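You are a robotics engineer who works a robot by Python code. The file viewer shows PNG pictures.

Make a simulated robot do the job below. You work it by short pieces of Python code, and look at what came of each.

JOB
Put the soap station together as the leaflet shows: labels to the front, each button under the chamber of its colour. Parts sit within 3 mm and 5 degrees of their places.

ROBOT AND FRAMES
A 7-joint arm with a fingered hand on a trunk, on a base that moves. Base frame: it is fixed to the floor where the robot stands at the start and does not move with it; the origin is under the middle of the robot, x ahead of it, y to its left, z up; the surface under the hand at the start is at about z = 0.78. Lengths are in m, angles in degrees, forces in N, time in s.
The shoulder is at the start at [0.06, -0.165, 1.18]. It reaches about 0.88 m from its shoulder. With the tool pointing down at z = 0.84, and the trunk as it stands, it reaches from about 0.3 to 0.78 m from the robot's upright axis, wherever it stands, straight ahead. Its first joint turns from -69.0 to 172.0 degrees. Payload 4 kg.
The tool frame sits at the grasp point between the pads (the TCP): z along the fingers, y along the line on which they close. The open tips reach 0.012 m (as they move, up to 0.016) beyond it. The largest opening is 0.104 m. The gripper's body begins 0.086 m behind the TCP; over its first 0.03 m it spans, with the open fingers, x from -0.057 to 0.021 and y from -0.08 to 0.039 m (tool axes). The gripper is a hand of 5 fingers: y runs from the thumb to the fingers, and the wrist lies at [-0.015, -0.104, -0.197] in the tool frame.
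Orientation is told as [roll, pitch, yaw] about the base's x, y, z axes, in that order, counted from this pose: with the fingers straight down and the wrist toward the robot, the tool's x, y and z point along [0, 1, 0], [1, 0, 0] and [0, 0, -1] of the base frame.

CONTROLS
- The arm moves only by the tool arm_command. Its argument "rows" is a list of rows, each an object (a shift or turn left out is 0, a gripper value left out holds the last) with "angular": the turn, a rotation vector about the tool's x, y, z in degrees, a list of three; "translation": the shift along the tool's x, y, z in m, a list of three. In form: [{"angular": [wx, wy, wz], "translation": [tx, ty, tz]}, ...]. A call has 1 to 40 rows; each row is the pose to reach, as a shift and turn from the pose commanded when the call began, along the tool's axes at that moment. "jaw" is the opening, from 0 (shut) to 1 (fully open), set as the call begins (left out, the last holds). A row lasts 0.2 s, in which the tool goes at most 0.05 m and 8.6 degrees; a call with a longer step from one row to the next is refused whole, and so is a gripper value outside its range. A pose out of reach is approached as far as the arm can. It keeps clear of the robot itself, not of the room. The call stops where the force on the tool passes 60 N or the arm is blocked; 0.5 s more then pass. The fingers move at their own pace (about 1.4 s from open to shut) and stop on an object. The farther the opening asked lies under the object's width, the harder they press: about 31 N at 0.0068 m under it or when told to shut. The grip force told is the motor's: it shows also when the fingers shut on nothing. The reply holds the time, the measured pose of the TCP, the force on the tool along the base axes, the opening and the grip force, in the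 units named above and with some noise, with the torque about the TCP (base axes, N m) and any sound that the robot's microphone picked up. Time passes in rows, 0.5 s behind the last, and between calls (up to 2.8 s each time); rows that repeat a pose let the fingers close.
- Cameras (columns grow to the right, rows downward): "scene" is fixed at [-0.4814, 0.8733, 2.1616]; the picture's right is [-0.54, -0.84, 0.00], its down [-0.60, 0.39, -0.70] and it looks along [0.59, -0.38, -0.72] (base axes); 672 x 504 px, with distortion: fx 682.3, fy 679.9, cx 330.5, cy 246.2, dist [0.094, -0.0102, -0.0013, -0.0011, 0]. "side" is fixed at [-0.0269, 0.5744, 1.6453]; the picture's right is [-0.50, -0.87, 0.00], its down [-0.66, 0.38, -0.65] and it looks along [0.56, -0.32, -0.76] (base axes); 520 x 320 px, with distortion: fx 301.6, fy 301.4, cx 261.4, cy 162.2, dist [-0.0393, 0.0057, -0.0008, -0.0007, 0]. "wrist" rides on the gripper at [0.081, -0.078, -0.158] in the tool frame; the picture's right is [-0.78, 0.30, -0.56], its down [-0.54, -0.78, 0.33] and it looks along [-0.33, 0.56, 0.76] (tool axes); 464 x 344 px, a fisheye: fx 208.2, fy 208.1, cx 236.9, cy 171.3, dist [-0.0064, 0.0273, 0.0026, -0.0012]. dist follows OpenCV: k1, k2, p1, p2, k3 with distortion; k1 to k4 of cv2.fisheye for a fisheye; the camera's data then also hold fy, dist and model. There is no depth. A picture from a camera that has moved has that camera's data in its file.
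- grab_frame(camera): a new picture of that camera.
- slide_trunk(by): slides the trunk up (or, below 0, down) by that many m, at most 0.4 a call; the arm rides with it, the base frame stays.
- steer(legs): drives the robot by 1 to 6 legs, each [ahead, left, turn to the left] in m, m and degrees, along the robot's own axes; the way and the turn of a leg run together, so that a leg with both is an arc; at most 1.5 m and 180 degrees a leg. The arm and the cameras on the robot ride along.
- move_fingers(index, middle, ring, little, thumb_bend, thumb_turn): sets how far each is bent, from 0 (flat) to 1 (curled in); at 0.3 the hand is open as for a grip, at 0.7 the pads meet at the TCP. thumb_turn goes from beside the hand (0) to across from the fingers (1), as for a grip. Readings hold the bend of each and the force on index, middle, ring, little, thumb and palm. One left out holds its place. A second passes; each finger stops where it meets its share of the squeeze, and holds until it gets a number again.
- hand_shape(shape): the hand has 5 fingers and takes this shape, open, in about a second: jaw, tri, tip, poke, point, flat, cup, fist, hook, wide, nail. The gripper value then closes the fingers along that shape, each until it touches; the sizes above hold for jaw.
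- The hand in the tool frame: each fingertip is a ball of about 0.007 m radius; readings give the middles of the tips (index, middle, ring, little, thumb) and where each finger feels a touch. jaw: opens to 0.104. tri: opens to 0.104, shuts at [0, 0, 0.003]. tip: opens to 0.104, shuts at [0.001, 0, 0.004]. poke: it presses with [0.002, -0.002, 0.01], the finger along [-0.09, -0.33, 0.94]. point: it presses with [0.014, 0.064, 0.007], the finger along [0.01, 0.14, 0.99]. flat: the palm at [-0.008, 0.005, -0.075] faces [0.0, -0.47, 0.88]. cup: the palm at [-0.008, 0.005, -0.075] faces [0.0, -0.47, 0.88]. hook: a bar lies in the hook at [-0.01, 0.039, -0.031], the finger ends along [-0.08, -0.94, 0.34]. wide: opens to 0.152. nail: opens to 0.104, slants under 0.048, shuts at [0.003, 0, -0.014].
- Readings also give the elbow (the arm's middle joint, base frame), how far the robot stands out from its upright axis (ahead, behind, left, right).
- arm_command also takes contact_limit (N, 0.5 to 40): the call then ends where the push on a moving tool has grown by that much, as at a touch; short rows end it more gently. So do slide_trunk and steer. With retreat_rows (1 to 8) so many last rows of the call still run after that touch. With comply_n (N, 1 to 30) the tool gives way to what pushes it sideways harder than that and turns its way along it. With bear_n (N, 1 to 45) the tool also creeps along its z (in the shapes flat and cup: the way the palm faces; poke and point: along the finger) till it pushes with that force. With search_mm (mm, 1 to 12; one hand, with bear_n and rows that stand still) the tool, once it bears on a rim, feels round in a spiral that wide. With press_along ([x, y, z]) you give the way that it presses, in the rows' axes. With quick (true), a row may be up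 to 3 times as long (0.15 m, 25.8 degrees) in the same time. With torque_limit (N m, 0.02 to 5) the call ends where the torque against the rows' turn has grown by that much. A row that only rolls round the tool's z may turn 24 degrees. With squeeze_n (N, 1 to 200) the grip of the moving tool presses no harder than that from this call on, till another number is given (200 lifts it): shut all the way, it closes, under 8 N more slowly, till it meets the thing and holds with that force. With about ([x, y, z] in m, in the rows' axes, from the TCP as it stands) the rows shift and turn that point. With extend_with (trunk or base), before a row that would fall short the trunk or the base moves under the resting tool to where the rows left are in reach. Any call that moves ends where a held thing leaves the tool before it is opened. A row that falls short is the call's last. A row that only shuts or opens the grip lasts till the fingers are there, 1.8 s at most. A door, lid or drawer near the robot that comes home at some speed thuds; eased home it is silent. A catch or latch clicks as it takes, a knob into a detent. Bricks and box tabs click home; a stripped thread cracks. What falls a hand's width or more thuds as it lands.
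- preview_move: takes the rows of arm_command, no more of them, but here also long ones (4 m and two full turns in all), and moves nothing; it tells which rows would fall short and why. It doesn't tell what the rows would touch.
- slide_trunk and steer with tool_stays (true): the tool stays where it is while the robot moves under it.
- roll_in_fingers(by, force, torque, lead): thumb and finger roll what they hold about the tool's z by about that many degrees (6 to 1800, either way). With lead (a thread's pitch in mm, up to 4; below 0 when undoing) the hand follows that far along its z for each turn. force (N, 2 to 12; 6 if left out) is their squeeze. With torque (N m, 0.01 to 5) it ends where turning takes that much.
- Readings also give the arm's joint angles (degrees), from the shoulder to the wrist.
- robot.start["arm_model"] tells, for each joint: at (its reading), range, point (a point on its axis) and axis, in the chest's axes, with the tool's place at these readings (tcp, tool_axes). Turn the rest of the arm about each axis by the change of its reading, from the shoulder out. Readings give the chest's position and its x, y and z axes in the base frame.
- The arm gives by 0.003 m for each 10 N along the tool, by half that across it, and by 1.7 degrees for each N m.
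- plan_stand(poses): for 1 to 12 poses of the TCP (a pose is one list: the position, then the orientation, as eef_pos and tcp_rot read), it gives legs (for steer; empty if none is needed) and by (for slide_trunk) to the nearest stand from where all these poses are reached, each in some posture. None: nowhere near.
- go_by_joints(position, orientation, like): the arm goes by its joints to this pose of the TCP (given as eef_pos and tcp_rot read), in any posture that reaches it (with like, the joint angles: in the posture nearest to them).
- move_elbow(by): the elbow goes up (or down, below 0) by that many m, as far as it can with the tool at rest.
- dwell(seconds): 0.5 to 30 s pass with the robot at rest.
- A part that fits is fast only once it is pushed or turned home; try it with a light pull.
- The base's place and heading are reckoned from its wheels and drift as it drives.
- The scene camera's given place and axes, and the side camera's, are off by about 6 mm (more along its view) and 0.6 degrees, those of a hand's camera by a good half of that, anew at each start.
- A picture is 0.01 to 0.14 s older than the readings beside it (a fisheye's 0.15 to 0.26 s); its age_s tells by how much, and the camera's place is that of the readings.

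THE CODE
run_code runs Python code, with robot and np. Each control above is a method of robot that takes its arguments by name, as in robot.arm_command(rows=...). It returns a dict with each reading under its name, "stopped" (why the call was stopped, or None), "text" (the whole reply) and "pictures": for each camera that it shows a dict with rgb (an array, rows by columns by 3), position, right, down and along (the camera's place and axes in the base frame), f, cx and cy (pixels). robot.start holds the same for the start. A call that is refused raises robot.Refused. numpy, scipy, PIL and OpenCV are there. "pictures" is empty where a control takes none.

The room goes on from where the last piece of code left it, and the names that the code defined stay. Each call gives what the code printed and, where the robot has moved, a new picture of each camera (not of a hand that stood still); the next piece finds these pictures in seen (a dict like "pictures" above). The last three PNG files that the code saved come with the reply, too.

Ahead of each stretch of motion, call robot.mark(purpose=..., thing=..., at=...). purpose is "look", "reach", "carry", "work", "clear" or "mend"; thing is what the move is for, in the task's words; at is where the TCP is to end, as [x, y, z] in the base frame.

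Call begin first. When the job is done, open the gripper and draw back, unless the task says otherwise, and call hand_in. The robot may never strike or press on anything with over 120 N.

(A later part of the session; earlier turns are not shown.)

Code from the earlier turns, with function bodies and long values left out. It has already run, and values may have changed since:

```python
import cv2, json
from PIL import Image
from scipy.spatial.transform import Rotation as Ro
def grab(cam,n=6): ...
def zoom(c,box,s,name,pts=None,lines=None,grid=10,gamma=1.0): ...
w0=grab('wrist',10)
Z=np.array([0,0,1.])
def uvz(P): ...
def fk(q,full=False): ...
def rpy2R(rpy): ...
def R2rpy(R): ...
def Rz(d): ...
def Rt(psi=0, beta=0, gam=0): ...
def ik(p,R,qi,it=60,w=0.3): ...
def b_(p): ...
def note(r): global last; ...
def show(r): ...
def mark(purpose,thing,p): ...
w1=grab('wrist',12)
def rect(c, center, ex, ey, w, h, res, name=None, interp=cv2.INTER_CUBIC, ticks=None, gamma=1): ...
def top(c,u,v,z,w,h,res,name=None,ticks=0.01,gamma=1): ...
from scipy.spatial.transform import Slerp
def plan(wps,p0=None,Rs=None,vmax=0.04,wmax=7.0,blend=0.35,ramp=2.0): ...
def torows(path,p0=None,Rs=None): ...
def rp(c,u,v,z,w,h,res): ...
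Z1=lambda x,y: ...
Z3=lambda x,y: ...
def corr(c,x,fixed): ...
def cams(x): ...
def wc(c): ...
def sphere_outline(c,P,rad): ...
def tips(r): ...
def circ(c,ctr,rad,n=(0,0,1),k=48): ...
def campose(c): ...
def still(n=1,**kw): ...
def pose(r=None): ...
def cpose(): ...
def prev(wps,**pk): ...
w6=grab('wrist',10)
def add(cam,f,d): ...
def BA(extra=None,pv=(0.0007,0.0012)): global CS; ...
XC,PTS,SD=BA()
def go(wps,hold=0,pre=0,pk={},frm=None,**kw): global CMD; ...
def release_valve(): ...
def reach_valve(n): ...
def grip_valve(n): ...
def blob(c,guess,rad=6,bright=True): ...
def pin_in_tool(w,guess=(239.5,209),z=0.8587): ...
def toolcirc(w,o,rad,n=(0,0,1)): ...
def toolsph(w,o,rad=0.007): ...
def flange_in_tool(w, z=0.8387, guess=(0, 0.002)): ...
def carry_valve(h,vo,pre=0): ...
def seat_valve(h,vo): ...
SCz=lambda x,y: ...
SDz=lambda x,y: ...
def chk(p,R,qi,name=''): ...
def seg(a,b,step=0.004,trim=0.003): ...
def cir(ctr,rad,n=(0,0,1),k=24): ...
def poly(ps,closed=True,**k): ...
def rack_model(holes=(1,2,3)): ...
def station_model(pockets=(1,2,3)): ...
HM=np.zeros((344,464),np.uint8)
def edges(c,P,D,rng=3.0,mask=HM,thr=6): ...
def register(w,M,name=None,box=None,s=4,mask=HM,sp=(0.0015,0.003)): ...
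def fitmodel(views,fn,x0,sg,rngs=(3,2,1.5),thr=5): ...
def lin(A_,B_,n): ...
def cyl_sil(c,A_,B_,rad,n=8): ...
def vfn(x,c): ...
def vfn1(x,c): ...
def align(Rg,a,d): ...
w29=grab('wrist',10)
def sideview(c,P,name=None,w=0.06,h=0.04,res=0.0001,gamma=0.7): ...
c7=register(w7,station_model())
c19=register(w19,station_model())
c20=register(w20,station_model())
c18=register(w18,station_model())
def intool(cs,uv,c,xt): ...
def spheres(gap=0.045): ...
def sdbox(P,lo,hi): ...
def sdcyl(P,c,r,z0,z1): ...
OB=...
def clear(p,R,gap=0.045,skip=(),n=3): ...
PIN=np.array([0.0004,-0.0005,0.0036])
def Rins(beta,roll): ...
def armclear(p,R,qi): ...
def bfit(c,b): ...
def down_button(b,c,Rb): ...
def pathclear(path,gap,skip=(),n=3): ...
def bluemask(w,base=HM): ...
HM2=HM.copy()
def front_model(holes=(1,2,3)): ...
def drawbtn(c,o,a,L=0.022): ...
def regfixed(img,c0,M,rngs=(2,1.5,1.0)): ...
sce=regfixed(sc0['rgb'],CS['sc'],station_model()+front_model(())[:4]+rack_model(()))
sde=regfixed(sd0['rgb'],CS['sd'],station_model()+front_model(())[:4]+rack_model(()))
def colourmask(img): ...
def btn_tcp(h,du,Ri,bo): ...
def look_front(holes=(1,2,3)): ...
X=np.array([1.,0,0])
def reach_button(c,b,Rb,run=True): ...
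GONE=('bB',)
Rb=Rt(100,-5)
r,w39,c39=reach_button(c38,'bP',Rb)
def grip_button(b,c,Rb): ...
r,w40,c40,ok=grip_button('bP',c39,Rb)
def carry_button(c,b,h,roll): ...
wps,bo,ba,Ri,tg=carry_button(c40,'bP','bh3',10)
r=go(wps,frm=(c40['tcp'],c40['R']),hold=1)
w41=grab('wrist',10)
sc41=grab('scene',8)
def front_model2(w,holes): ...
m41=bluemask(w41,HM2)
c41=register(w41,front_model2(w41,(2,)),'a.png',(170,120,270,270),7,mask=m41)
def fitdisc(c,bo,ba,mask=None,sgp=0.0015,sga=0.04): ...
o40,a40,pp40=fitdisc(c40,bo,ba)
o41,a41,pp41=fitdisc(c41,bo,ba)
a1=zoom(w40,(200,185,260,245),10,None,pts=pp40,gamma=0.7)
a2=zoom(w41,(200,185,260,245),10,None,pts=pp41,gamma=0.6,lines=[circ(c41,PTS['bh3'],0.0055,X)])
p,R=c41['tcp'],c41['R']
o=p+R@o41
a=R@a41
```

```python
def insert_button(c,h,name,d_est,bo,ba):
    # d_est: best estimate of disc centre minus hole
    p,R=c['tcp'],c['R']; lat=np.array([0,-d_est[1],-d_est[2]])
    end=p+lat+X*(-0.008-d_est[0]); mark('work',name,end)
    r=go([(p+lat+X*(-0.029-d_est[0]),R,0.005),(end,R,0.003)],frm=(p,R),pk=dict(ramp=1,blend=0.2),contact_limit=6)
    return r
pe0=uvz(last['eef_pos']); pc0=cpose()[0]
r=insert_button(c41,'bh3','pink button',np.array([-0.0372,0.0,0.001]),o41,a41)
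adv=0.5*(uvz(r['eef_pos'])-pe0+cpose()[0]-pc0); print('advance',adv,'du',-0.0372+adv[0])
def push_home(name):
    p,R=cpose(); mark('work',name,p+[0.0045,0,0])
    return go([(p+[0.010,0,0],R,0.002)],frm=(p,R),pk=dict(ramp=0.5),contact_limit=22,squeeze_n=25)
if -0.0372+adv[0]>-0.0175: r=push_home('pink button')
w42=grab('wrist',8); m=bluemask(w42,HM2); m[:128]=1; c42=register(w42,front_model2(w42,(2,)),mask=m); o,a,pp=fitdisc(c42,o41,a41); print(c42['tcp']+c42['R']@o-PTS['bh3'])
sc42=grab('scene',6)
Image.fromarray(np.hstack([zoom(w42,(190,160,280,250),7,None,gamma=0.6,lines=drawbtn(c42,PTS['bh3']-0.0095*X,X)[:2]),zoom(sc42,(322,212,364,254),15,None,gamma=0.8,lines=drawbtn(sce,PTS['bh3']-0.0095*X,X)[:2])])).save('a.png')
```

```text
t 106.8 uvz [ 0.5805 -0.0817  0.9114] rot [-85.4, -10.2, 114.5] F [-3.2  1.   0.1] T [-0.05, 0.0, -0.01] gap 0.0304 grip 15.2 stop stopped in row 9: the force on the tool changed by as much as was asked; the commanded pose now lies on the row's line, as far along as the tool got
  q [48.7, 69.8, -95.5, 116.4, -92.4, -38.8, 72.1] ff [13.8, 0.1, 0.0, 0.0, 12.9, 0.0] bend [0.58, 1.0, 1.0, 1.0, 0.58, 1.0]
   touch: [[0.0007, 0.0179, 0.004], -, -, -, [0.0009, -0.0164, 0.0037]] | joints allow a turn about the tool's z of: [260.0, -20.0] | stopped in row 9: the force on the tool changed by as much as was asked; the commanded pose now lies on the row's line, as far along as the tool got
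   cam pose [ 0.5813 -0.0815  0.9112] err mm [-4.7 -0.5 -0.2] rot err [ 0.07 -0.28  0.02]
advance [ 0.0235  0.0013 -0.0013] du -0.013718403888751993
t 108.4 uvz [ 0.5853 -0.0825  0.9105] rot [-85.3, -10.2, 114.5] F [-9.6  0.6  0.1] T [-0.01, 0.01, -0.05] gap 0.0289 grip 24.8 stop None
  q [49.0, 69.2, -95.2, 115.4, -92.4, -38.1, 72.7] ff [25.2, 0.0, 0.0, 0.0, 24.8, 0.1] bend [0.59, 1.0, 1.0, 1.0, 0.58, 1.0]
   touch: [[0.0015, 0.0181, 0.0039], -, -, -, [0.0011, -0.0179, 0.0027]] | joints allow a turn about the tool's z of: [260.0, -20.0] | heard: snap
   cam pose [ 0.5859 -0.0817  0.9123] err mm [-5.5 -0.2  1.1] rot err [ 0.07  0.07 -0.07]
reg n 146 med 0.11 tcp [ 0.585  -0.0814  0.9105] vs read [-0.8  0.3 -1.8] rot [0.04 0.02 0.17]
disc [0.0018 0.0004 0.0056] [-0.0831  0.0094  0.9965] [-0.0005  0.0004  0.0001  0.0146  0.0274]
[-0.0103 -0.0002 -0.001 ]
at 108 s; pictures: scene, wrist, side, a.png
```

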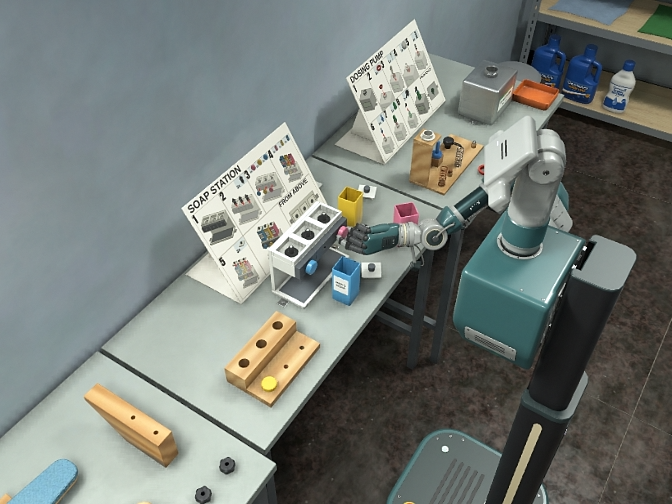

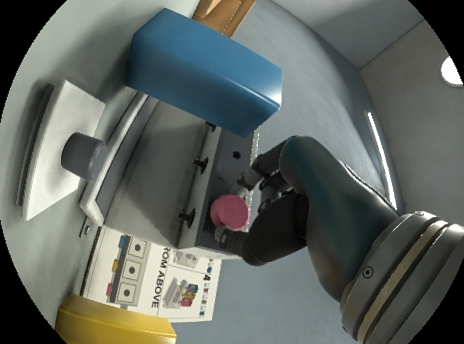

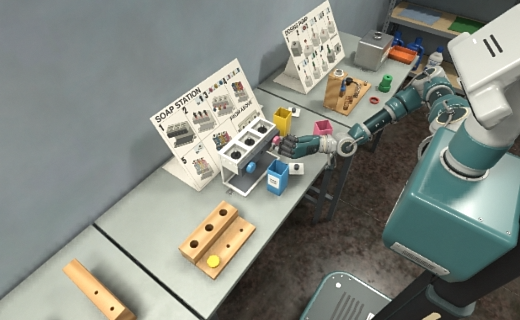

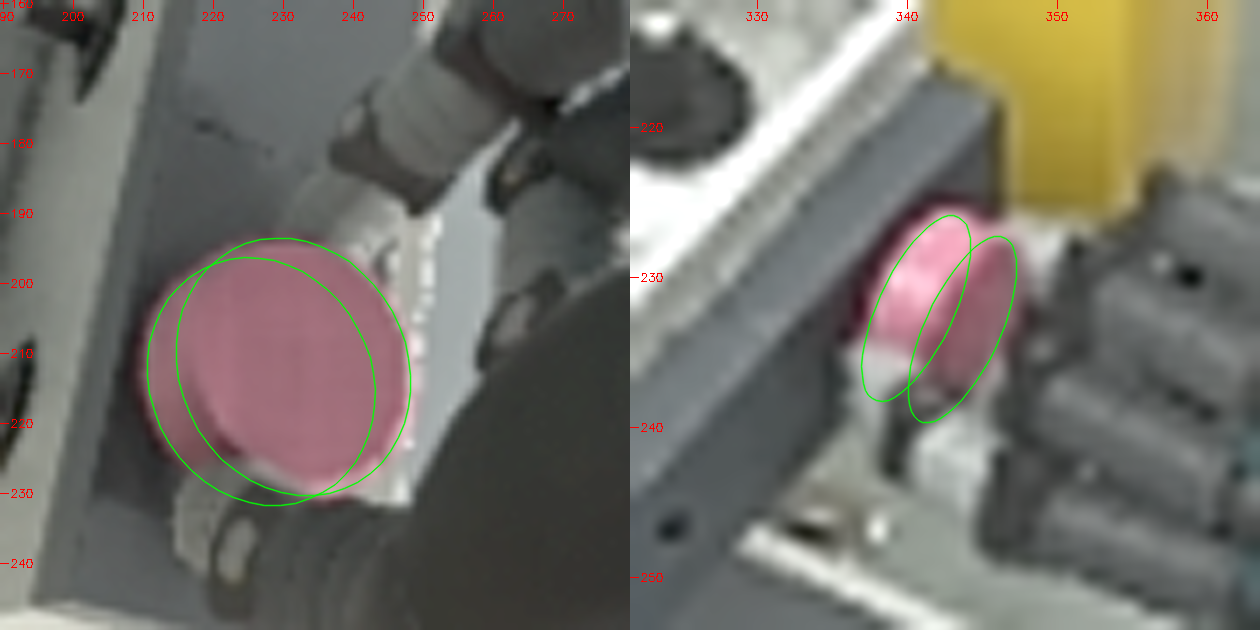

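```python
GONE=('bB','bP'); OB['btn3']=lambda P: sdbox(P,PTS['bh3']+[-0.016,-0.0175,-0.0175],PTS['bh3']+[0,0.0175,0.0175])
for beta in(-8,-10,-12,-14):
    for psi in(110,120,130):
        R=Rt(psi,beta); g=np.r_[PTS['bY'][:2],0.809]-R@PIN; print(beta,psi,[(float(a),k) for a,k,o in clear(g,R,skip=('bY','table')+GONE)],armclear(g,R,np.array([79,4,-107,75,113,-42,-43.]))[0])
    for roll in(0,6,12):
        R=Rins(beta,roll); print('   ins',roll,[(float(a),k,o) for a,k,o in clear(PTS['bh2']+[-0.009,0,0]-R@np.array([0.001,0,0.005]),R,0.044,skip=('station',),n=3)])
```

```text
-8 110 [(3.3, 'lpip'), (7.0, 'rdip'), (8.7, 'ldip')] [ 62. -10. -77.  52.  93. -70. -55.]
-8 120 [(4.0, 'lpip'), (8.3, 'tip'), (8.5, 'rdip')] [ 64. -15. -77.  43.  96. -76. -68.]
-8 130 [(2.7, 'tip'), (8.8, 'lpip'), (8.9, 'ldip')] [ 66. -21. -77.  31.  98. -83. -81.]
   ins 0 [(1.6, 'imcp', 'bluech'), (8.8, 'tip', 'btn3'), (9.3, 'tbase', 'bluech')]
   ins 6 [(5.2, 'imcp', 'bluech'), (6.9, 'tbase', 'bluech'), (8.7, 'tip', 'btn3')]
   ins 12 [(4.5, 'tbase', 'bluech'), (8.7, 'imcp', 'bluech'), (8.9, 'tip', 'btn3')]
-10 110 [(1.6, 'lpip'), (5.4, 'rdip'), (7.1, 'ldip')] [ 63. -12. -76.  49.  94. -71. -56.]
-10 120 [(2.1, 'lpip'), (7.0, 'rdip'), (7.1, 'ldip')] [ 65. -17. -76.  39.  97. -78. -69.]
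-10 130 [(2.3, 'tip'), (7.1, 'ldip'), (7.4, 'lpip')] [ 67. -23. -76.  24.  98. -85. -83.]
   ins 0 [(4.5, 'imcp', 'bluech'), (8.7, 'tip', 'btn3'), (10.7, 'idip', 'btn1')]
   ins 6 [(8.0, 'imcp', 'bluech'), (8.5, 'tip', 'btn3'), (9.4, 'tbase', 'bluech')]
   ins 12 [(7.0, 'tbase', 'bluech'), (8.7, 'tip', 'btn3'), (11.5, 'imcp', 'bluech')]
-12 110 [(-0.2, 'lpip'), (3.7, 'rdip'), (5.4, 'ldip')] [ 63. -13. -76.  45.  95. -73. -57.]
-12 120 [(0.2, 'lpip'), (5.4, 'ldip'), (5.5, 'rdip')] [ 65. -19. -76.  34.  98. -80. -70.]
-12 130 [(1.8, 'tip'), (5.4, 'ldip'), (6.2, 'lpip')] [ 67. -23. -75.  17.  98. -87. -85.]
   ins 0 [(7.3, 'imcp', 'bluech'), (8.6, 'tip', 'btn3'), (10.6, 'idip', 'btn1')]
   ins 6 [(8.4, 'tip', 'btn3'), (10.8, 'imcp', 'bluech'), (11.1, 'idip', 'btn1')]
   ins 12 [(8.5, 'tip', 'btn3'), (9.6, 'tbase', 'bluech'), (11.9, 'idip', 'btn1')]
-14 110 [(-2.0, 'lpip'), (2.1, 'rdip'), (3.6, 'ldip')] [ 63. -15. -76.  42.  96. -75. -58.]
-14 120 [(-1.5, 'lpip'), (3.6, 'ldip'), (4.0, 'rdip')] [ 66. -22. -75.  28.  98. -82. -72.]
-14 130 [(1.3, 'tip'), (3.6, 'ldip'), (5.2, 'lpip')] [ 68. -23. -73.  12.  96. -89. -87.]
   ins 0 [(8.5, 'tip', 'btn3'), (10.1, 'imcp', 'bluech'), (10.6, 'idip', 'btn1')]
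   ins 6 [(8.2, 'tip', 'btn3'), (11.1, 'idip', 'btn1'), (13.6, 'imcp', 'bluech')]
   ins 12 [(8.3, 'tip', 'btn3'), (12.0, 'idip', 'btn1'), (12.2, 'tbase', 'bluech')]
at 108 s; pictures: none, as the robot has not moved
```

```python
Rb=Rt(108,-9)
def reach_button(c,b,Rb,run=True):
    p,R=c['tcp'],c['R']; frm=(p+np.array([0.0055,0.0,0]),R); g=np.r_[PTS[b][:2],0.809]-Rb@PIN; mid=Slerp([0,1],Ro.from_matrix([R,Rb]))
    wps=[(p+[-0.003,0,0.0005],R,0.006),(p+[-0.028,0,0.014],R,0.015),(np.array([0.545,p[1]+0.06,0.965]),mid(0.12).as_matrix()),(np.array([0.535,0.18,0.96]),mid(0.6).as_matrix()),(g+[0,-0.005,0.08],Rb),(g+[0,0,0.03],Rb,0.02)]
    path=plan(wps,*frm); print(len(path),pathclear(path[3:],0.044,skip=(b,'btn3')+GONE))
    txt=robot.preview_move(rows=torows(path,*frm))['text'].split('\n')[0]; print(txt)
    if 'every row' in txt and run:
        mark('reach','yellow button',g)
        r=go(wps,frm=frm,hold=1,pre=1,jaw=0.42)
        w=grab('wrist',8); c=register(w,rack_model()); return r,w,c
r,w43,c43=reach_button(c42,'bY',Rb)
zoom(w43,(100,130,300,344),5,'a.png',lines=[circ(c43,np.r_[PTS[b][:2],z],0.0175) for b in('bY',) for z in(0.8025,0.812)])
```

```text
22 [(23.0, 'ttip', 'high', 18), (24.2, 'ttip', 'high', 17), (24.9, 'imcp', 'bluech', 0)]
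every row is in reach
t 115.8 uvz [0.5224 0.3414 0.8399] rot [8.9, 0.3, 132.1] F [-0.7  0.6  0.7] T [0.03, -0.03, -0.02] gap 0.0457 grip 0.1 stop None
  q [73.8, -8.8, -94.2, 55.0, 112.2, -60.1, -51.6] ff [0.0, 0.0, 0.1, 0.0, 0.1, 0.1] bend [0.53, 0.93, 0.95, 0.96, 0.52, 1.0]
   joints allow a turn about the tool's z of: [120.0, -20.0]
   cam pose [0.5234 0.3422 0.8402] err mm [ 1.4  0.3 -2.3] rot err [-0.32 -0.2  -0.26]
reg n 118 med 0.12 tcp [0.523  0.3416 0.8402] vs read [-0.3 -0.6 -0. ] rot [ 0.02 -0.03  0.19]
at 116 s; pictures: scene, wrist, side, a.png
```

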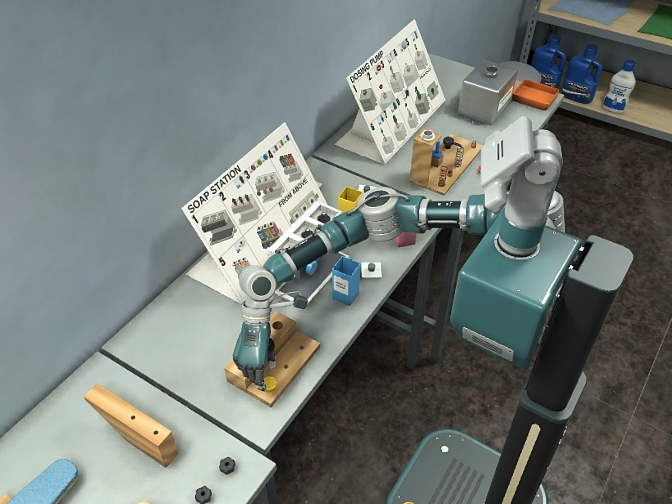

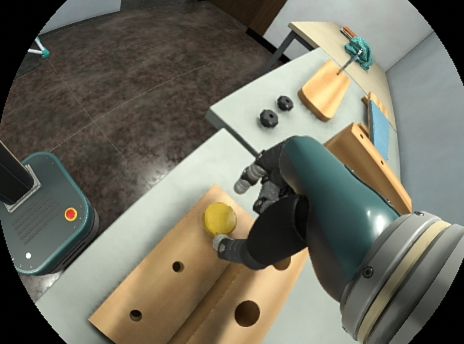

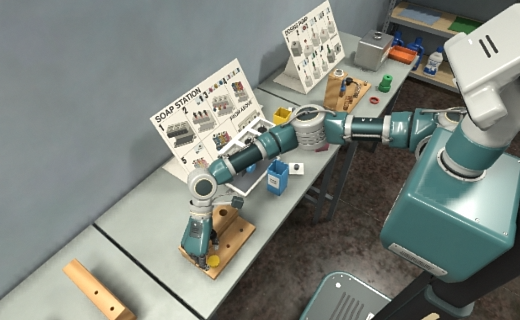

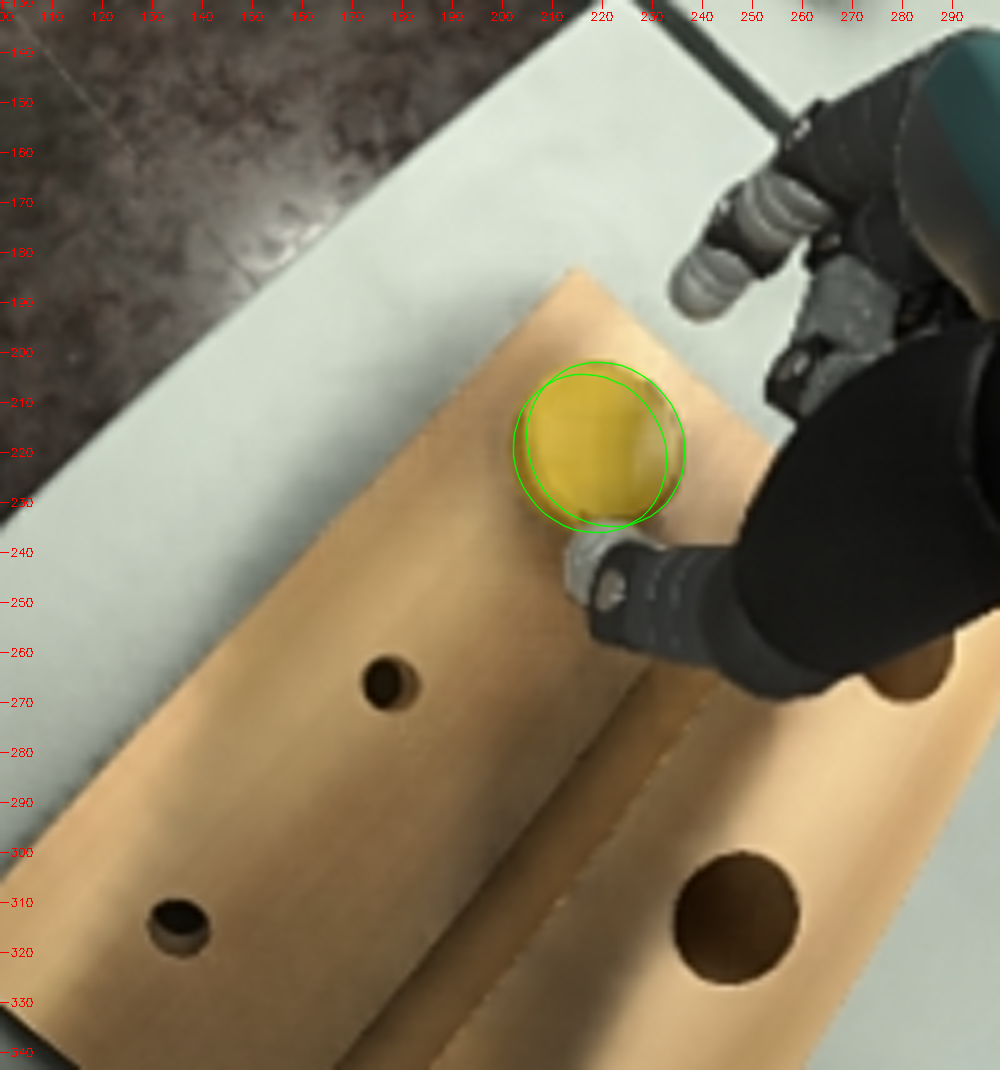

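```python
def forearm(r,dz=0):
    q=np.array(r['joint angles']); pts=fk(q,True)[2]+uvz(r['chest position'])+[0,0,dz]; out=[]
    for t in np.linspace(0,1,15):
        P=pts[3]*(1-t)+pts[5]*t
        for o,f in OB.items(): out.append((round(float(f(P)-0.05)*1000),round(float(t),2),o))
    return sorted(out)[0],pts[3],pts[5]
print(forearm(last,-0.03))
def grip_button(b,c,Rb):
    r,w,c,o=down_button(b,c,Rb)
    if abs(o[0]-0.0005)<0.002 and abs(o[1])<0.0025 and 0.0035<o[2]<0.0068 and max(r['finger forces'])<1.5:
        r=still(1,jaw=0,squeeze_n=15); print(np.array(r['fingertips'])[[0,4]])
        w=grab('wrist',8); c=register(w,rack_model())
        t=r['touch']; ok=t[0] is not None and t[4] is not None and max(t[0][2],t[4][2])<0.007 and min(r['finger forces'][0],r['finger forces'][4])>9; print('grip ok',ok)
    else: ok=False; print('not closed')
    return r,w,c,ok
r,w44,c44,ok=grip_button('bY',c43,Rb)
zoom(w44,(170,150,290,280),8,'a.png',lines=[circ(c44,np.r_[PTS['bY'][:2],z],0.0175) for z in(0.8025,0.812)],gamma=0.8)
p,R=c44['tcp'],c44['R']; bo=R.T@(np.r_[PTS['bY'][:2],0.8075]-p); ba=R.T@(-Z); o44,a44,pp=fitdisc(c44,bo,ba)
Ri=align(Rins(np.degrees(np.arcsin(ba[0])),7),ba,X)
tg=PTS['bh2']+[-0.034,0,0.007]-Ri@bo; mid=Slerp([0,1],Ro.from_matrix([R,Ri]))
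wps=[(p+[0,0,0.032],R,0.012),(np.array([0.53,0.23,0.945]),mid(0.42).as_matrix()),(tg+[-0.008,0.02,0.04],mid(0.92).as_matrix()),(tg,Ri,0.015)]
path=plan(wps,p,R); print(len(path),pathclear(path[3:],0.036,skip=('bY',)+GONE)); print(robot.preview_move(rows=torows(path,p,R))['text'].split('\n')[0])
```

```text
((77, 0.64, 'station'), array([ 0.4469, -0.0184,  1.0688]), array([0.5949, 0.2591, 1.0065]))
t 117.2 uvz [0.5221 0.342  0.8112] rot [9.0, 0.3, 132.6] F [-0.  -0.1 -0.9] T [-0.02, -0.01, 0.01] gap 0.0457 grip 0.1 stop None
  q [70.6, -10.3, -94.3, 50.9, 111.2, -59.9, -55.2] ff [0.1, 0.0, 0.1, 0.0, 0.1, 0.1] bend [0.53, 0.93, 0.95, 0.96, 0.52, 1.0]
   joints allow a turn about the tool's z of: [120.0, -20.0]
   cam pose [0.5241 0.3431 0.8115] err mm [ 2.1  1.1 -1. ] rot err [-0.25  0.    0.2 ]
reg n 109 med 0.12 tcp [0.5227 0.3426 0.8121] vs read [-1.4 -0.5  0.6] rot [ 0.   -0.08  0.23]
disc centre in tool [ 0.001  -0.0009  0.0049]
t 118.7 uvz [0.522  0.3419 0.8113] rot [9.0, 0.3, 132.6] F [-0.  -1.3 -0.9] T [0.0, -0.01, 0.02] gap 0.0318 grip 14.9 stop None
  q [70.6, -10.3, -94.3, 50.9, 111.2, -59.9, -55.2] ff [13.0, 0.1, 0.1, 0.1, 13.9, 0.1] bend [0.58, 0.97, 0.98, 1.0, 0.58, 1.0]
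   mean force: [0.22, -0.12, 0.25] | touch: [[0.0011, 0.0171, 0.0036], -, -, -, [-0.0014, -0.0176, 0.0036]] | joints allow a turn about the tool's z of: [120.0, -20.0]
[[ 0.0015  0.0211  0.0039]
 [ 0.0009 -0.0219  0.0031]]
reg n 108 med 0.28 tcp [0.5228 0.3422 0.8118] vs read [-1.3 -0.7  0.2] rot [-0.01 -0.08  0.25]
grip ok True
disc [0.0017 0.0004 0.0042] [-0.1874  0.0165  0.9821] [ 0.0006  0.0009 -0.0003 -0.0274  0.0126]
20 [(14.1, 'ttip', 'bluech', 16), (16.3, 'ttip', 'bluech', 15), (23.2, 'itip', 'btn1', 14)]
every row is in reach
at 119 s; pictures: scene, wrist, side, a.png
```

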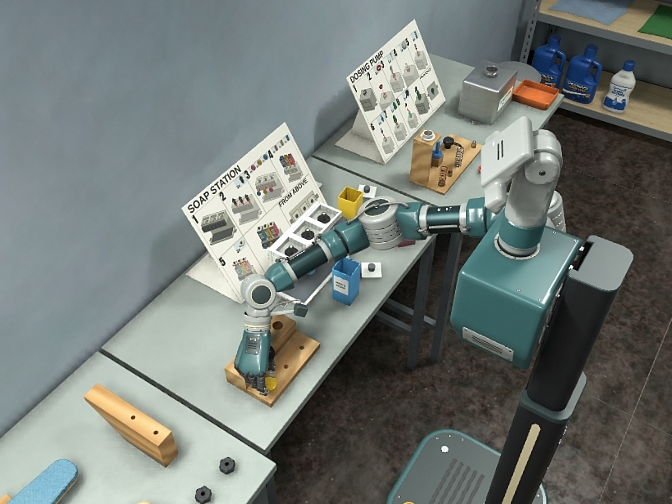

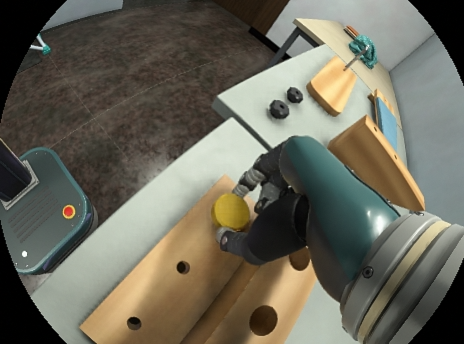

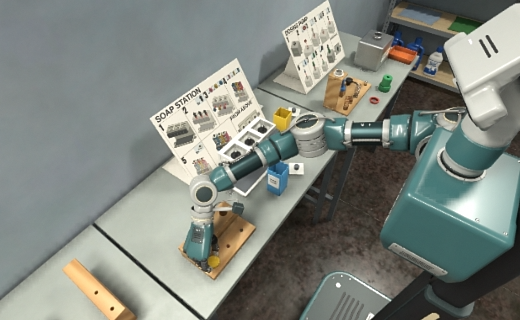

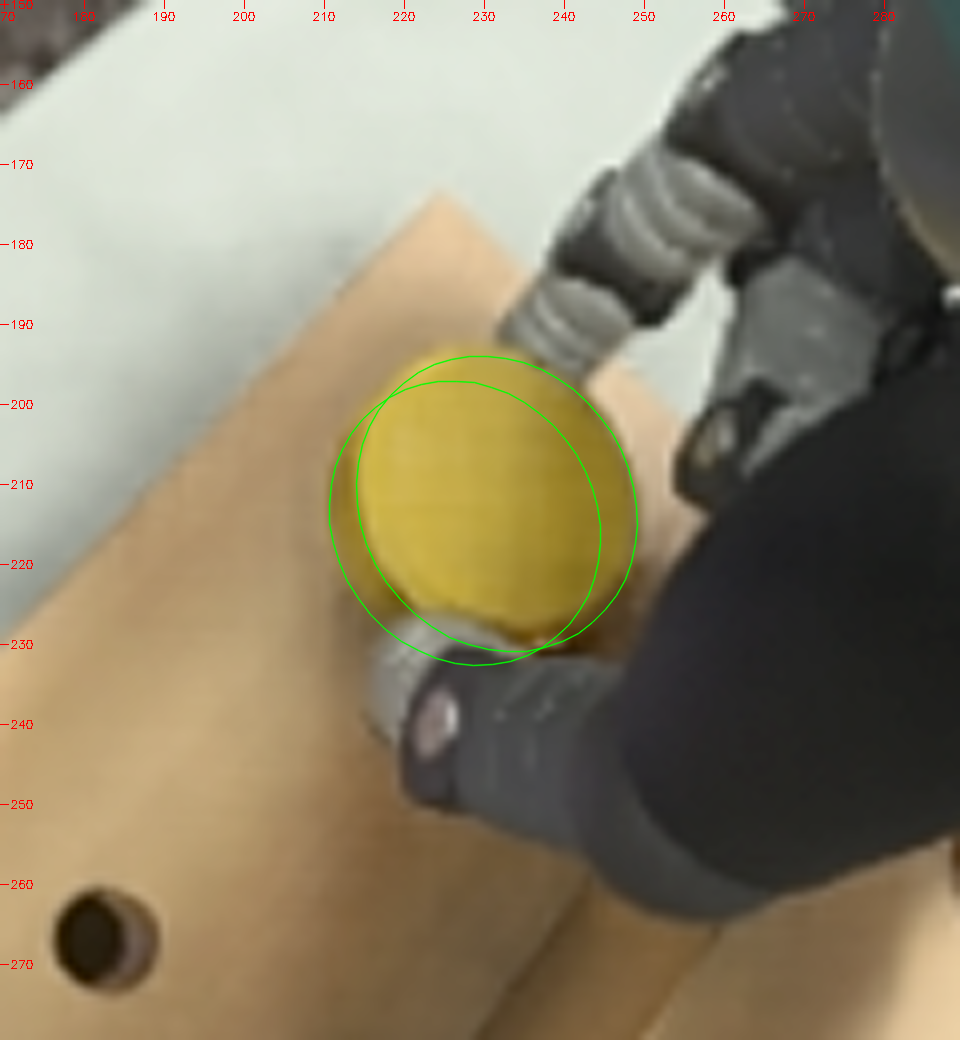

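```python
mark('carry','yellow button',tg+[0.025,0,-0.007])
r=go(wps,frm=(c44['tcp'],c44['R']),hold=1); print(np.array(r['fingertips'])[[0,4]])
w45=grab('wrist',10); sc45=grab('scene',8)
def colmask(w,base=HM2):
    im=w['rgb'].astype(int); m=((im.max(2)-im.min(2))>32).astype(np.uint8); return cv2.dilate(m,np.ones((7,7),np.uint8))|base
c45=register(w45,front_model2(w45,()),'a.png',(100,80,320,344),4,mask=colmask(w45))
o45,a45,pp=fitdisc(c45,o44,ba)
p,R=c45['tcp'],c45['R']; o=p+R@o45; a=R@a45; print(o-PTS['bh2'],a)
a1=zoom(w45,(190,175,270,255),8,None,pts=pp,lines=[circ(c45,PTS['bh2'],0.0057,X)],gamma=0.6); a2=zoom(sc45,(312,228,352,268),16,None,gamma=0.8,lines=drawbtn(sce,o,a)+[circ(sce,PTS['bh2'],0.0057,X)]); Image.fromarray(np.hstack([a1,a2])).save('b.png')
```

```text
t 123.8 uvz [ 0.5618 -0.0102  0.919 ] rot [-80.8, -7.2, 114.0] F [-0.2 -1.1  0.5] T [-0.03, 0.0, -0.02] gap 0.0323 grip 15.1 stop None
  q [36.3, 62.8, -79.6, 125.1, -64.3, -31.1, 38.1] ff [13.8, 0.0, 0.0, 0.0, 13.9, 0.0] bend [0.58, 1.0, 1.0, 1.0, 0.58, 1.0]
   touch: [[0.0008, 0.0193, 0.0038], -, -, -, [0.0004, -0.0165, 0.0028]] | joints allow a turn about the tool's z of: [240.0, -180.0]
   cam pose [ 0.5634 -0.0094  0.9177] err mm [ 0.9 -1.2 -0.5] rot err [ 0.09 -0.1   0.01]
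[[ 0.0008  0.0233  0.0036]
 [ 0.0014 -0.022   0.0034]]
reg n 122 med 0.10 tcp [ 0.5638 -0.0096  0.9179] vs read [ 0.4 -0.2  0.3] rot [-0.02 -0.02  0.04]
disc [0.003  0.0007 0.0044] [-0.1228  0.0015  0.9924] [ 0.0013  0.0003  0.0002  0.0387 -0.0025]
[-0.0331 -0.      0.005 ] [ 0.9993  0.0022 -0.0373]
at 124 s; pictures: scene, wrist, side, a.png, b.png
```

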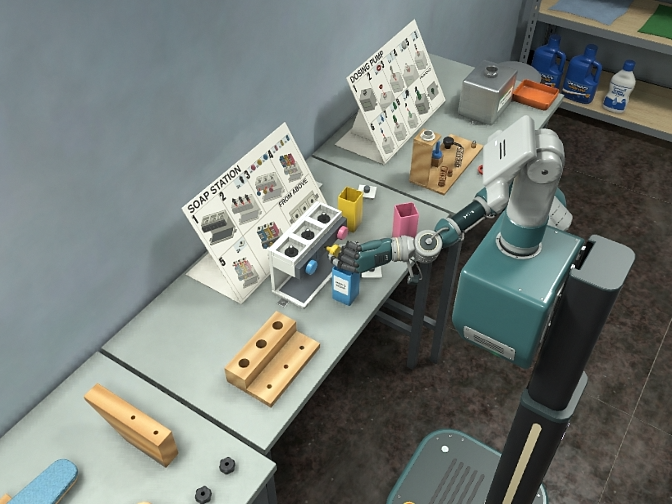

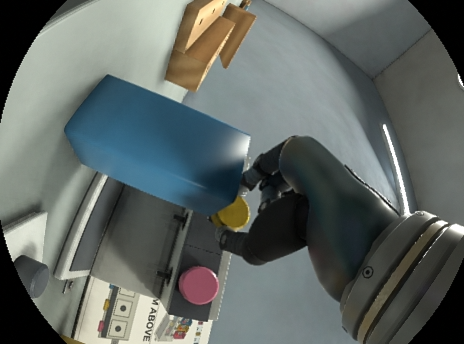

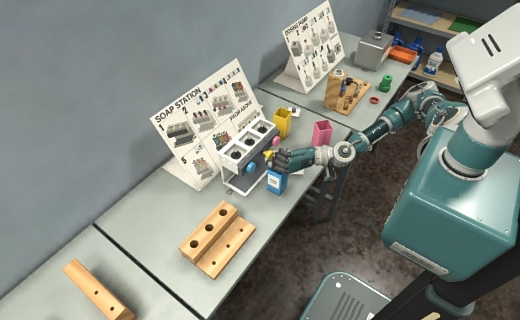

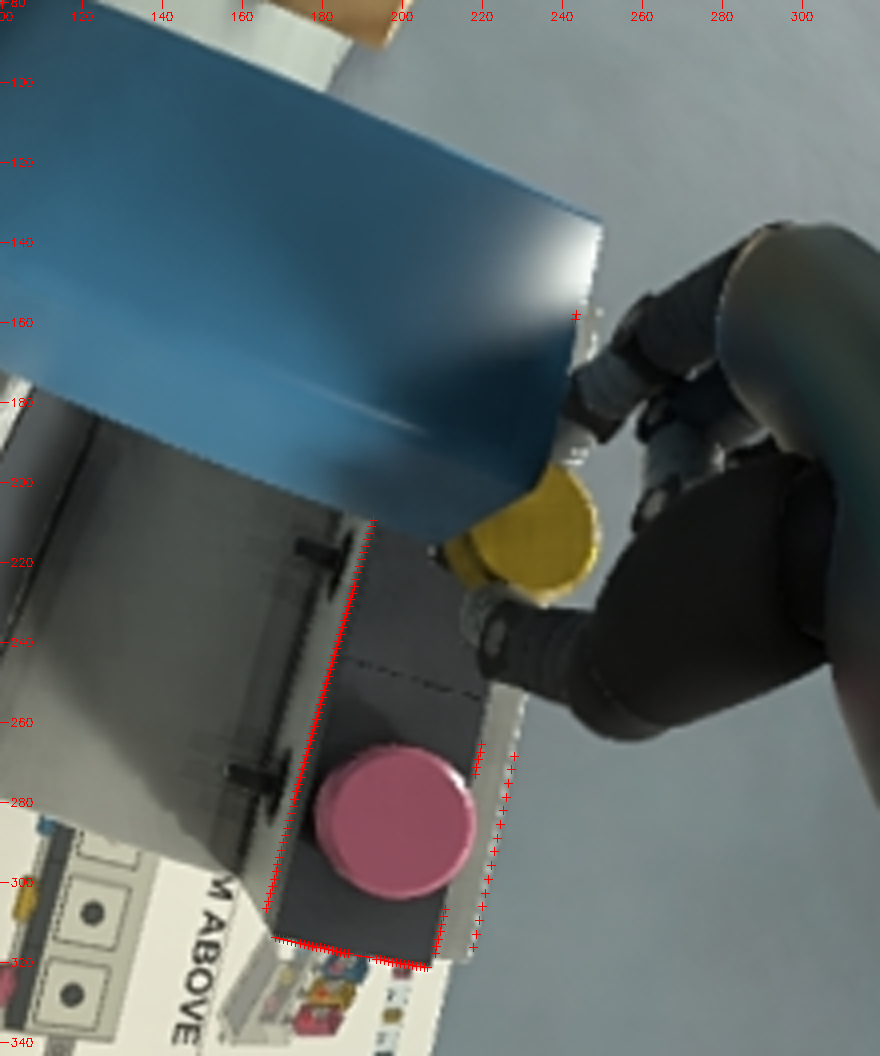

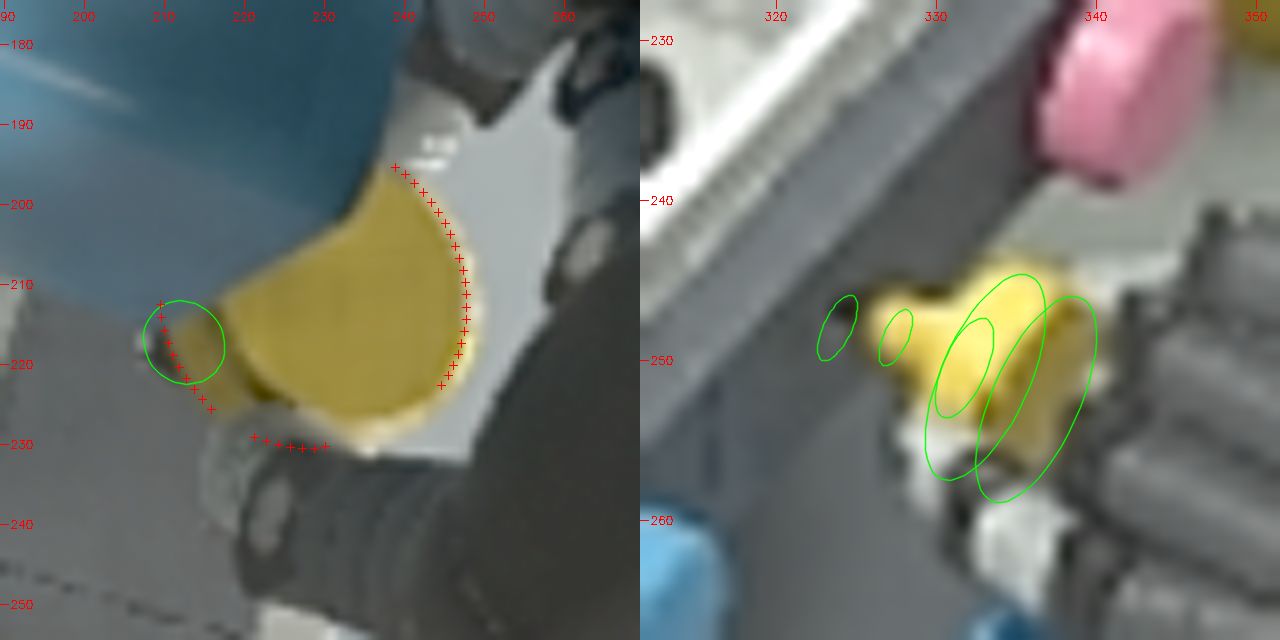

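```python
pe0=uvz(last['eef_pos']); pc0=cpose()[0]; d=np.array([-0.0322,0.0,0.0060])
r=insert_button(c45,'bh2','yellow button',d,o45,ba)
adv=0.5*(uvz(r['eef_pos'])-pe0+cpose()[0]-pc0); print('advance',adv,'du',d[0]+adv[0])
if d[0]+adv[0]>-0.0175: r=push_home('yellow button')
w46=grab('wrist',8); c46=register(w46,front_model2(w46,()),mask=colmask(w46)); print(c46['tcp']+c46['R']@np.array([0.002,0.0005,0.0045])-PTS['bh2'])
sc46=grab('scene',6)
Image.fromarray(np.hstack([zoom(w46,(170,170,280,320),5,None,gamma=0.6,lines=drawbtn(c46,PTS['bh2']-0.0095*X,X)[:2]),zoom(sc46,(300,220,350,280),12.5,None,gamma=0.8,lines=sum([drawbtn(sce,PTS[h]-0.0095*X,X)[:2] for h in('bh1','bh2','bh3')],[]))])).save('a.png')
```

```text
t 126.4 uvz [ 0.5811 -0.0092  0.9134] rot [-80.8, -7.1, 114.0] F [-1.6 -2.  -0.6] T [0.0, 0.02, -0.03] gap 0.0328 grip 14.6 stop stopped in row 10: the force on the tool changed by as much as was asked; the commanded pose now lies on the row's line, as far along as the tool got
  q [38.4, 61.0, -80.3, 121.5, -64.8, -29.9, 40.1] ff [12.4, 0.0, 0.0, 0.1, 14.8, 0.1] bend [0.59, 1.0, 1.0, 1.0, 0.58, 1.0]
   touch: [[0.0011, 0.0178, 0.0027], -, -, -, [-0.0007, -0.0184, 0.0029]] | joints allow a turn about the tool's z of: [240.0, -180.0] | stopped in row 10: the force on the tool changed by as much as was asked; the commanded pose now lies on the row's line, as far along as the tool got
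   cam pose [ 0.5812 -0.0075  0.9127] err mm [-6.9  2.1  0.7] rot err [-0.2  -0.03 -0.16]
advance [ 0.0185  0.0015 -0.0053] du -0.013667789919391264
t 128.0 uvz [ 0.5873 -0.0086  0.9117] rot [-80.7, -7.2, 114.1] F [-10.1  -3.3  -0.4] T [-0.02, 0.01, -0.06] gap 0.0299 grip 25.4 stop None
  q [38.9, 60.4, -79.8, 120.4, -64.4, -28.9, 40.5] ff [21.6, 0.0, 0.1, 0.0, 25.3, 0.1] bend [0.6, 1.0, 1.0, 1.0, 0.58, 1.0]
   touch: [[0.0033, 0.0167, 0.0035], -, -, -, [-0.0002, -0.0187, 0.0026]] | joints allow a turn about the tool's z of: [240.0, -180.0] | heard: snap
   cam pose [ 0.5861 -0.0078  0.9116] err mm [-5.1 -0.4 -1.1] rot err [0.22 0.08 0.14]
reg n 106 med 0.11 tcp [ 0.5863 -0.008   0.9114] vs read [ 0.2 -0.2 -0.2] rot [-0.02  0.02  0.14]
[-0.0104  0.0013 -0.0006]
at 128 s; pictures: scene, wrist, side, a.png
```

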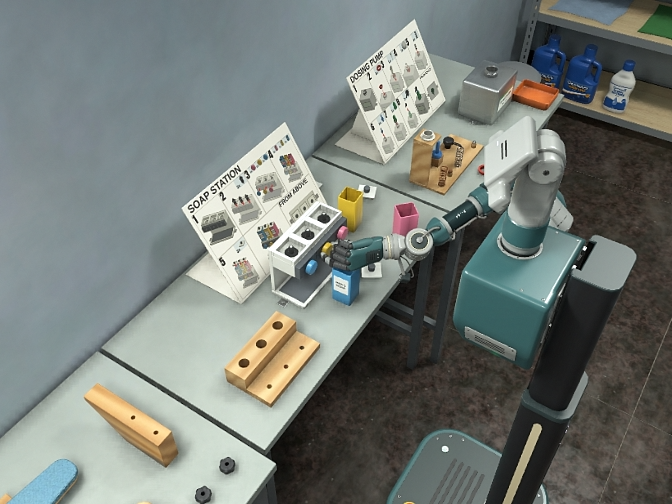

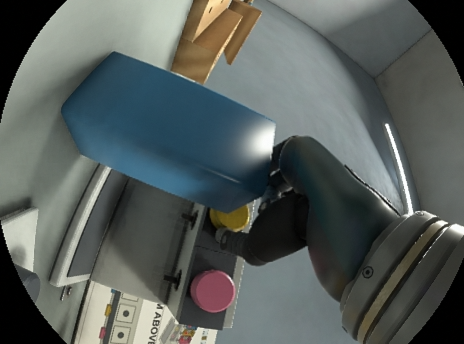

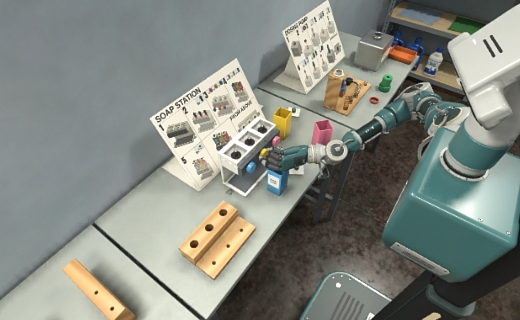

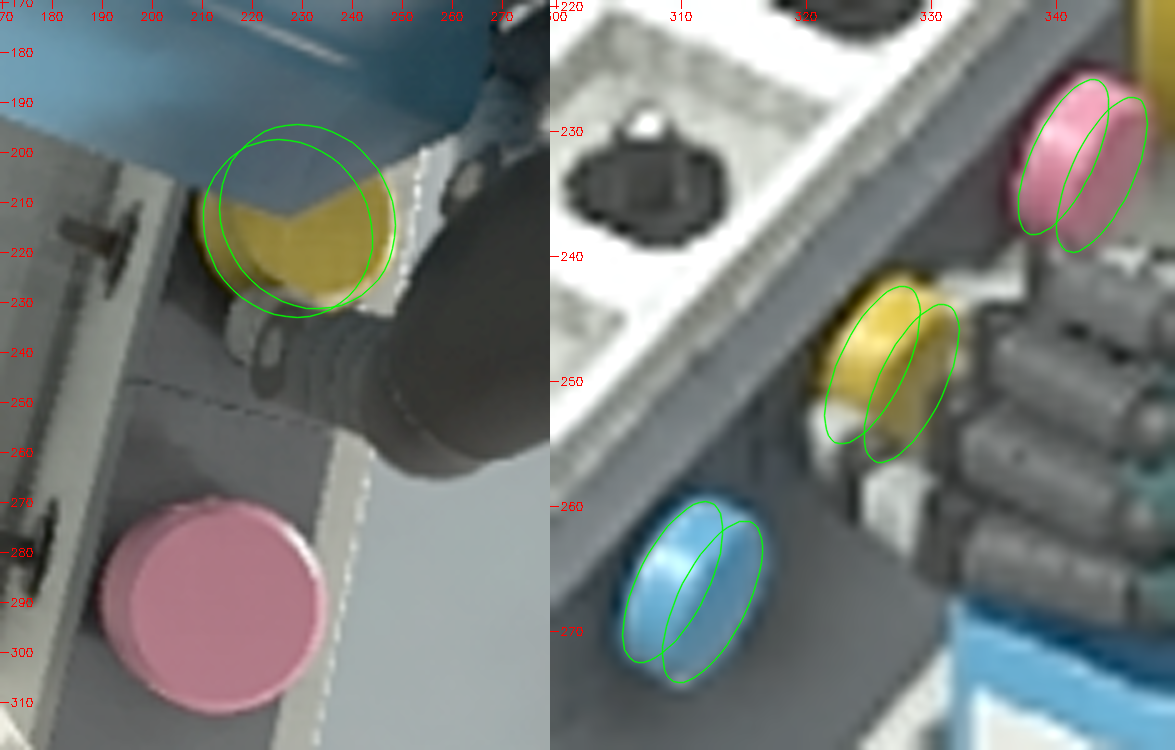

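```python
def sq(ctr,yaw,h,z):
    R=Rz(yaw); return [np.r_[ctr[:2],0]+R@np.array([a*h,b*h,0])+[0,0,z] for a,b in((1,1),(1,-1),(-1,-1),(-1,1))]
def ch_model(x,c,H=0.115,inner=True,trim=0.006):
    # x: u,v,yaw(deg),half,ztop
    T=sq(x,x[2],x[3],x[4]); M=[lin(T[i]+(T[(i+1)%4]-T[i])*0.12,T[i]+(T[(i+1)%4]-T[i])*0.88,10) for i in range(4)]
    return M
def ch_sil(x,c,H=0.115):
    # outline of the box only: top edges of faces turned away, bottom edges of faces turned to the camera
    cp=uvz(c['position']); T=sq(x,x[2],x[3],x[4]); ctr=np.mean(T,0); M=[]
    for i in range(4):
        a,b=T[i],T[(i+1)%4]; m=(a+b)/2; n=m-ctr; facing=VIS[(id(c),i)] if (id(c),i) in VIS else VIS.setdefault((id(c),i),(cp-m)@n>0)
        dz=np.array([0,0,-H if facing else 0]); M.append(lin(a+(b-a)*0.15+dz,a+(b-a)*0.85+dz,10))
    return M
c6=register(w6,station_model()+rack_model((1,))); c1=register(w1,station_model()); c0=CS['w0']; c0['rgb']=w0['rgb']; c29=register(w29,station_model())
CH={}
for nm,x0,views in(('blue',[0.5282,0.001,3.8,0.0265,0.8957],[c1,c6,c7,c18,c19,c20]),('yellow',[0.6634,-0.2341,4.6,0.0265,0.8957],[c0,c6,c7]),('pink',[0.5022,-0.2643,47.5,0.0265,0.8957],[c0,sce,sde])):
    VIS={}
    x,pp=fitmodel([(c,HM if c['model']=='fisheye' else None) for c in views],ch_sil,np.array(x0),[0.003,0.003,3,0.002,0.001]); CH[nm]=x; print(nm,x)
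    if nm=='blue': zoom(views[4],(45,195,145,295),8,'a.png',pts=pp[4])
    if nm=='yellow': zoom(views[2],(190,275,295,344),8,'b.png',pts=pp[2])
qn=np.array(last['joint angles']); ST=uvz(last['chest position']); print(ST)
for beta in(0,-15,-30,-45):
    for seed in(qn,np.array([30,2,-28,113,-13,-100,79.]),np.array([93,30,-114,105,77,-103,166.])):
        chk((0.528,0.001,0.882),Rt(-86.2,beta),seed,'b%d'%beta)
chk((0.528,0.001,0.882),Rt(3.8,0),qn,'psi0')
```

```text
reg n 494 med 0.11 tcp [ 0.6478 -0.08    1.0205] vs read [-0.   0.3  0.8] rot [-0.11 -0.09  0.01]
reg n 299 med 0.10 tcp [ 0.7182 -0.114   1.0935] vs read [-0.2 -0.5 -0.9] rot [-0.02  0.03  0.13]
reg n 147 med 0.12 tcp [0.6528 0.0633 0.9981] vs read [-0.8  1.5 -0.4] rot [0.06 0.   0.2 ]
blue [0.5282 0.0013 3.0256 0.0244 0.8953]
yellow [ 0.6623 -0.2336  5.5833  0.0254  0.8941]
pink [ 0.5023 -0.2635 47.7072  0.0244  0.8953]
[0.0678 0.0662 1.1904]
b0         [  18.  -23.  -13.  103.  -69. -115.   69.] err 0.0500 margin 0 elbow [0.24  0.041 0.901] wrist [0.51  0.087 1.068] cam [0.604 0.085 1.04 ]
b0         [  18.  -23.  -13.  103.  -69. -115.   69.] err 0.0500 margin 0 elbow [0.24  0.041 0.901] wrist [0.51  0.087 1.068] cam [0.604 0.085 1.04 ]
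b0         [  97.   17. -118.  102.   85. -100.  171.] err 0.0000 margin 1 elbow [ 0.453 -0.178  1.222] wrist [0.506 0.104 1.079] cam [0.604 0.085 1.04 ]
b-15       [  10.  -22.  -21.  112.  -63. -113.   81.] err 0.0000 margin 1 elbow [0.2   0.036 0.886] wrist [0.456 0.101 1.069] cam [0.561 0.082 1.056]
b-15       [  10.  -22.  -21.  112.  -63. -113.   81.] err 0.0000 margin 1 elbow [0.2   0.036 0.886] wrist [0.456 0.101 1.069] cam [0.561 0.082 1.056]
b-15       [  77.   24.  -97.  112.   57. -115.  172.] err 0.0390 margin 0 elbow [ 0.434 -0.216  1.115] wrist [0.455 0.101 1.069] cam [0.561 0.082 1.056]
b-30       [   3.  -16.  -27.  118.  -61. -104.   95.] err 0.0000 margin 7 elbow [0.16  0.005 0.867] wrist [0.41  0.098 1.045] cam [0.514 0.079 1.06 ]
b-30       [   3.  -16.  -27.  118.  -61. -104.   95.] err 0.0000 margin 7 elbow [0.16  0.005 0.867] wrist [0.41  0.098 1.045] cam [0.514 0.079 1.06 ]
b-30       [  14.    1.  -40.  118.  -44. -115.  109.] err 0.0386 margin 0 elbow [ 0.223 -0.09   0.865] wrist [0.409 0.099 1.046] cam [0.514 0.079 1.06 ]
b-45       [ -4.  -9. -32. 121. -62. -93. 111.] err 0.0000 margin 14 elbow [ 0.12  -0.03   0.857] wrist [0.371 0.095 1.011] cam [0.469 0.076 1.051]
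b-45       [ -4.  -9. -32. 121. -62. -93. 111.] err 0.0000 margin 14 elbow [ 0.12  -0.03   0.857] wrist [0.371 0.095 1.011] cam [0.469 0.076 1.051]
b-45       [ -4.  -9. -32. 121. -62. -93. 111.] err 0.0000 margin 14 elbow [ 0.12  -0.03   0.857] wrist [0.371 0.095 1.011] cam [0.469 0.076 1.051]
psi0       [ 56.  46. -74. 127.  30. -85.  73.] err 0.0000 margin 17 elbow [ 0.334 -0.327  1.055] wrist [ 0.425 -0.021  1.079] cam [0.444 0.077 1.04 ]
at 128 s; pictures: a.png, b.png
```

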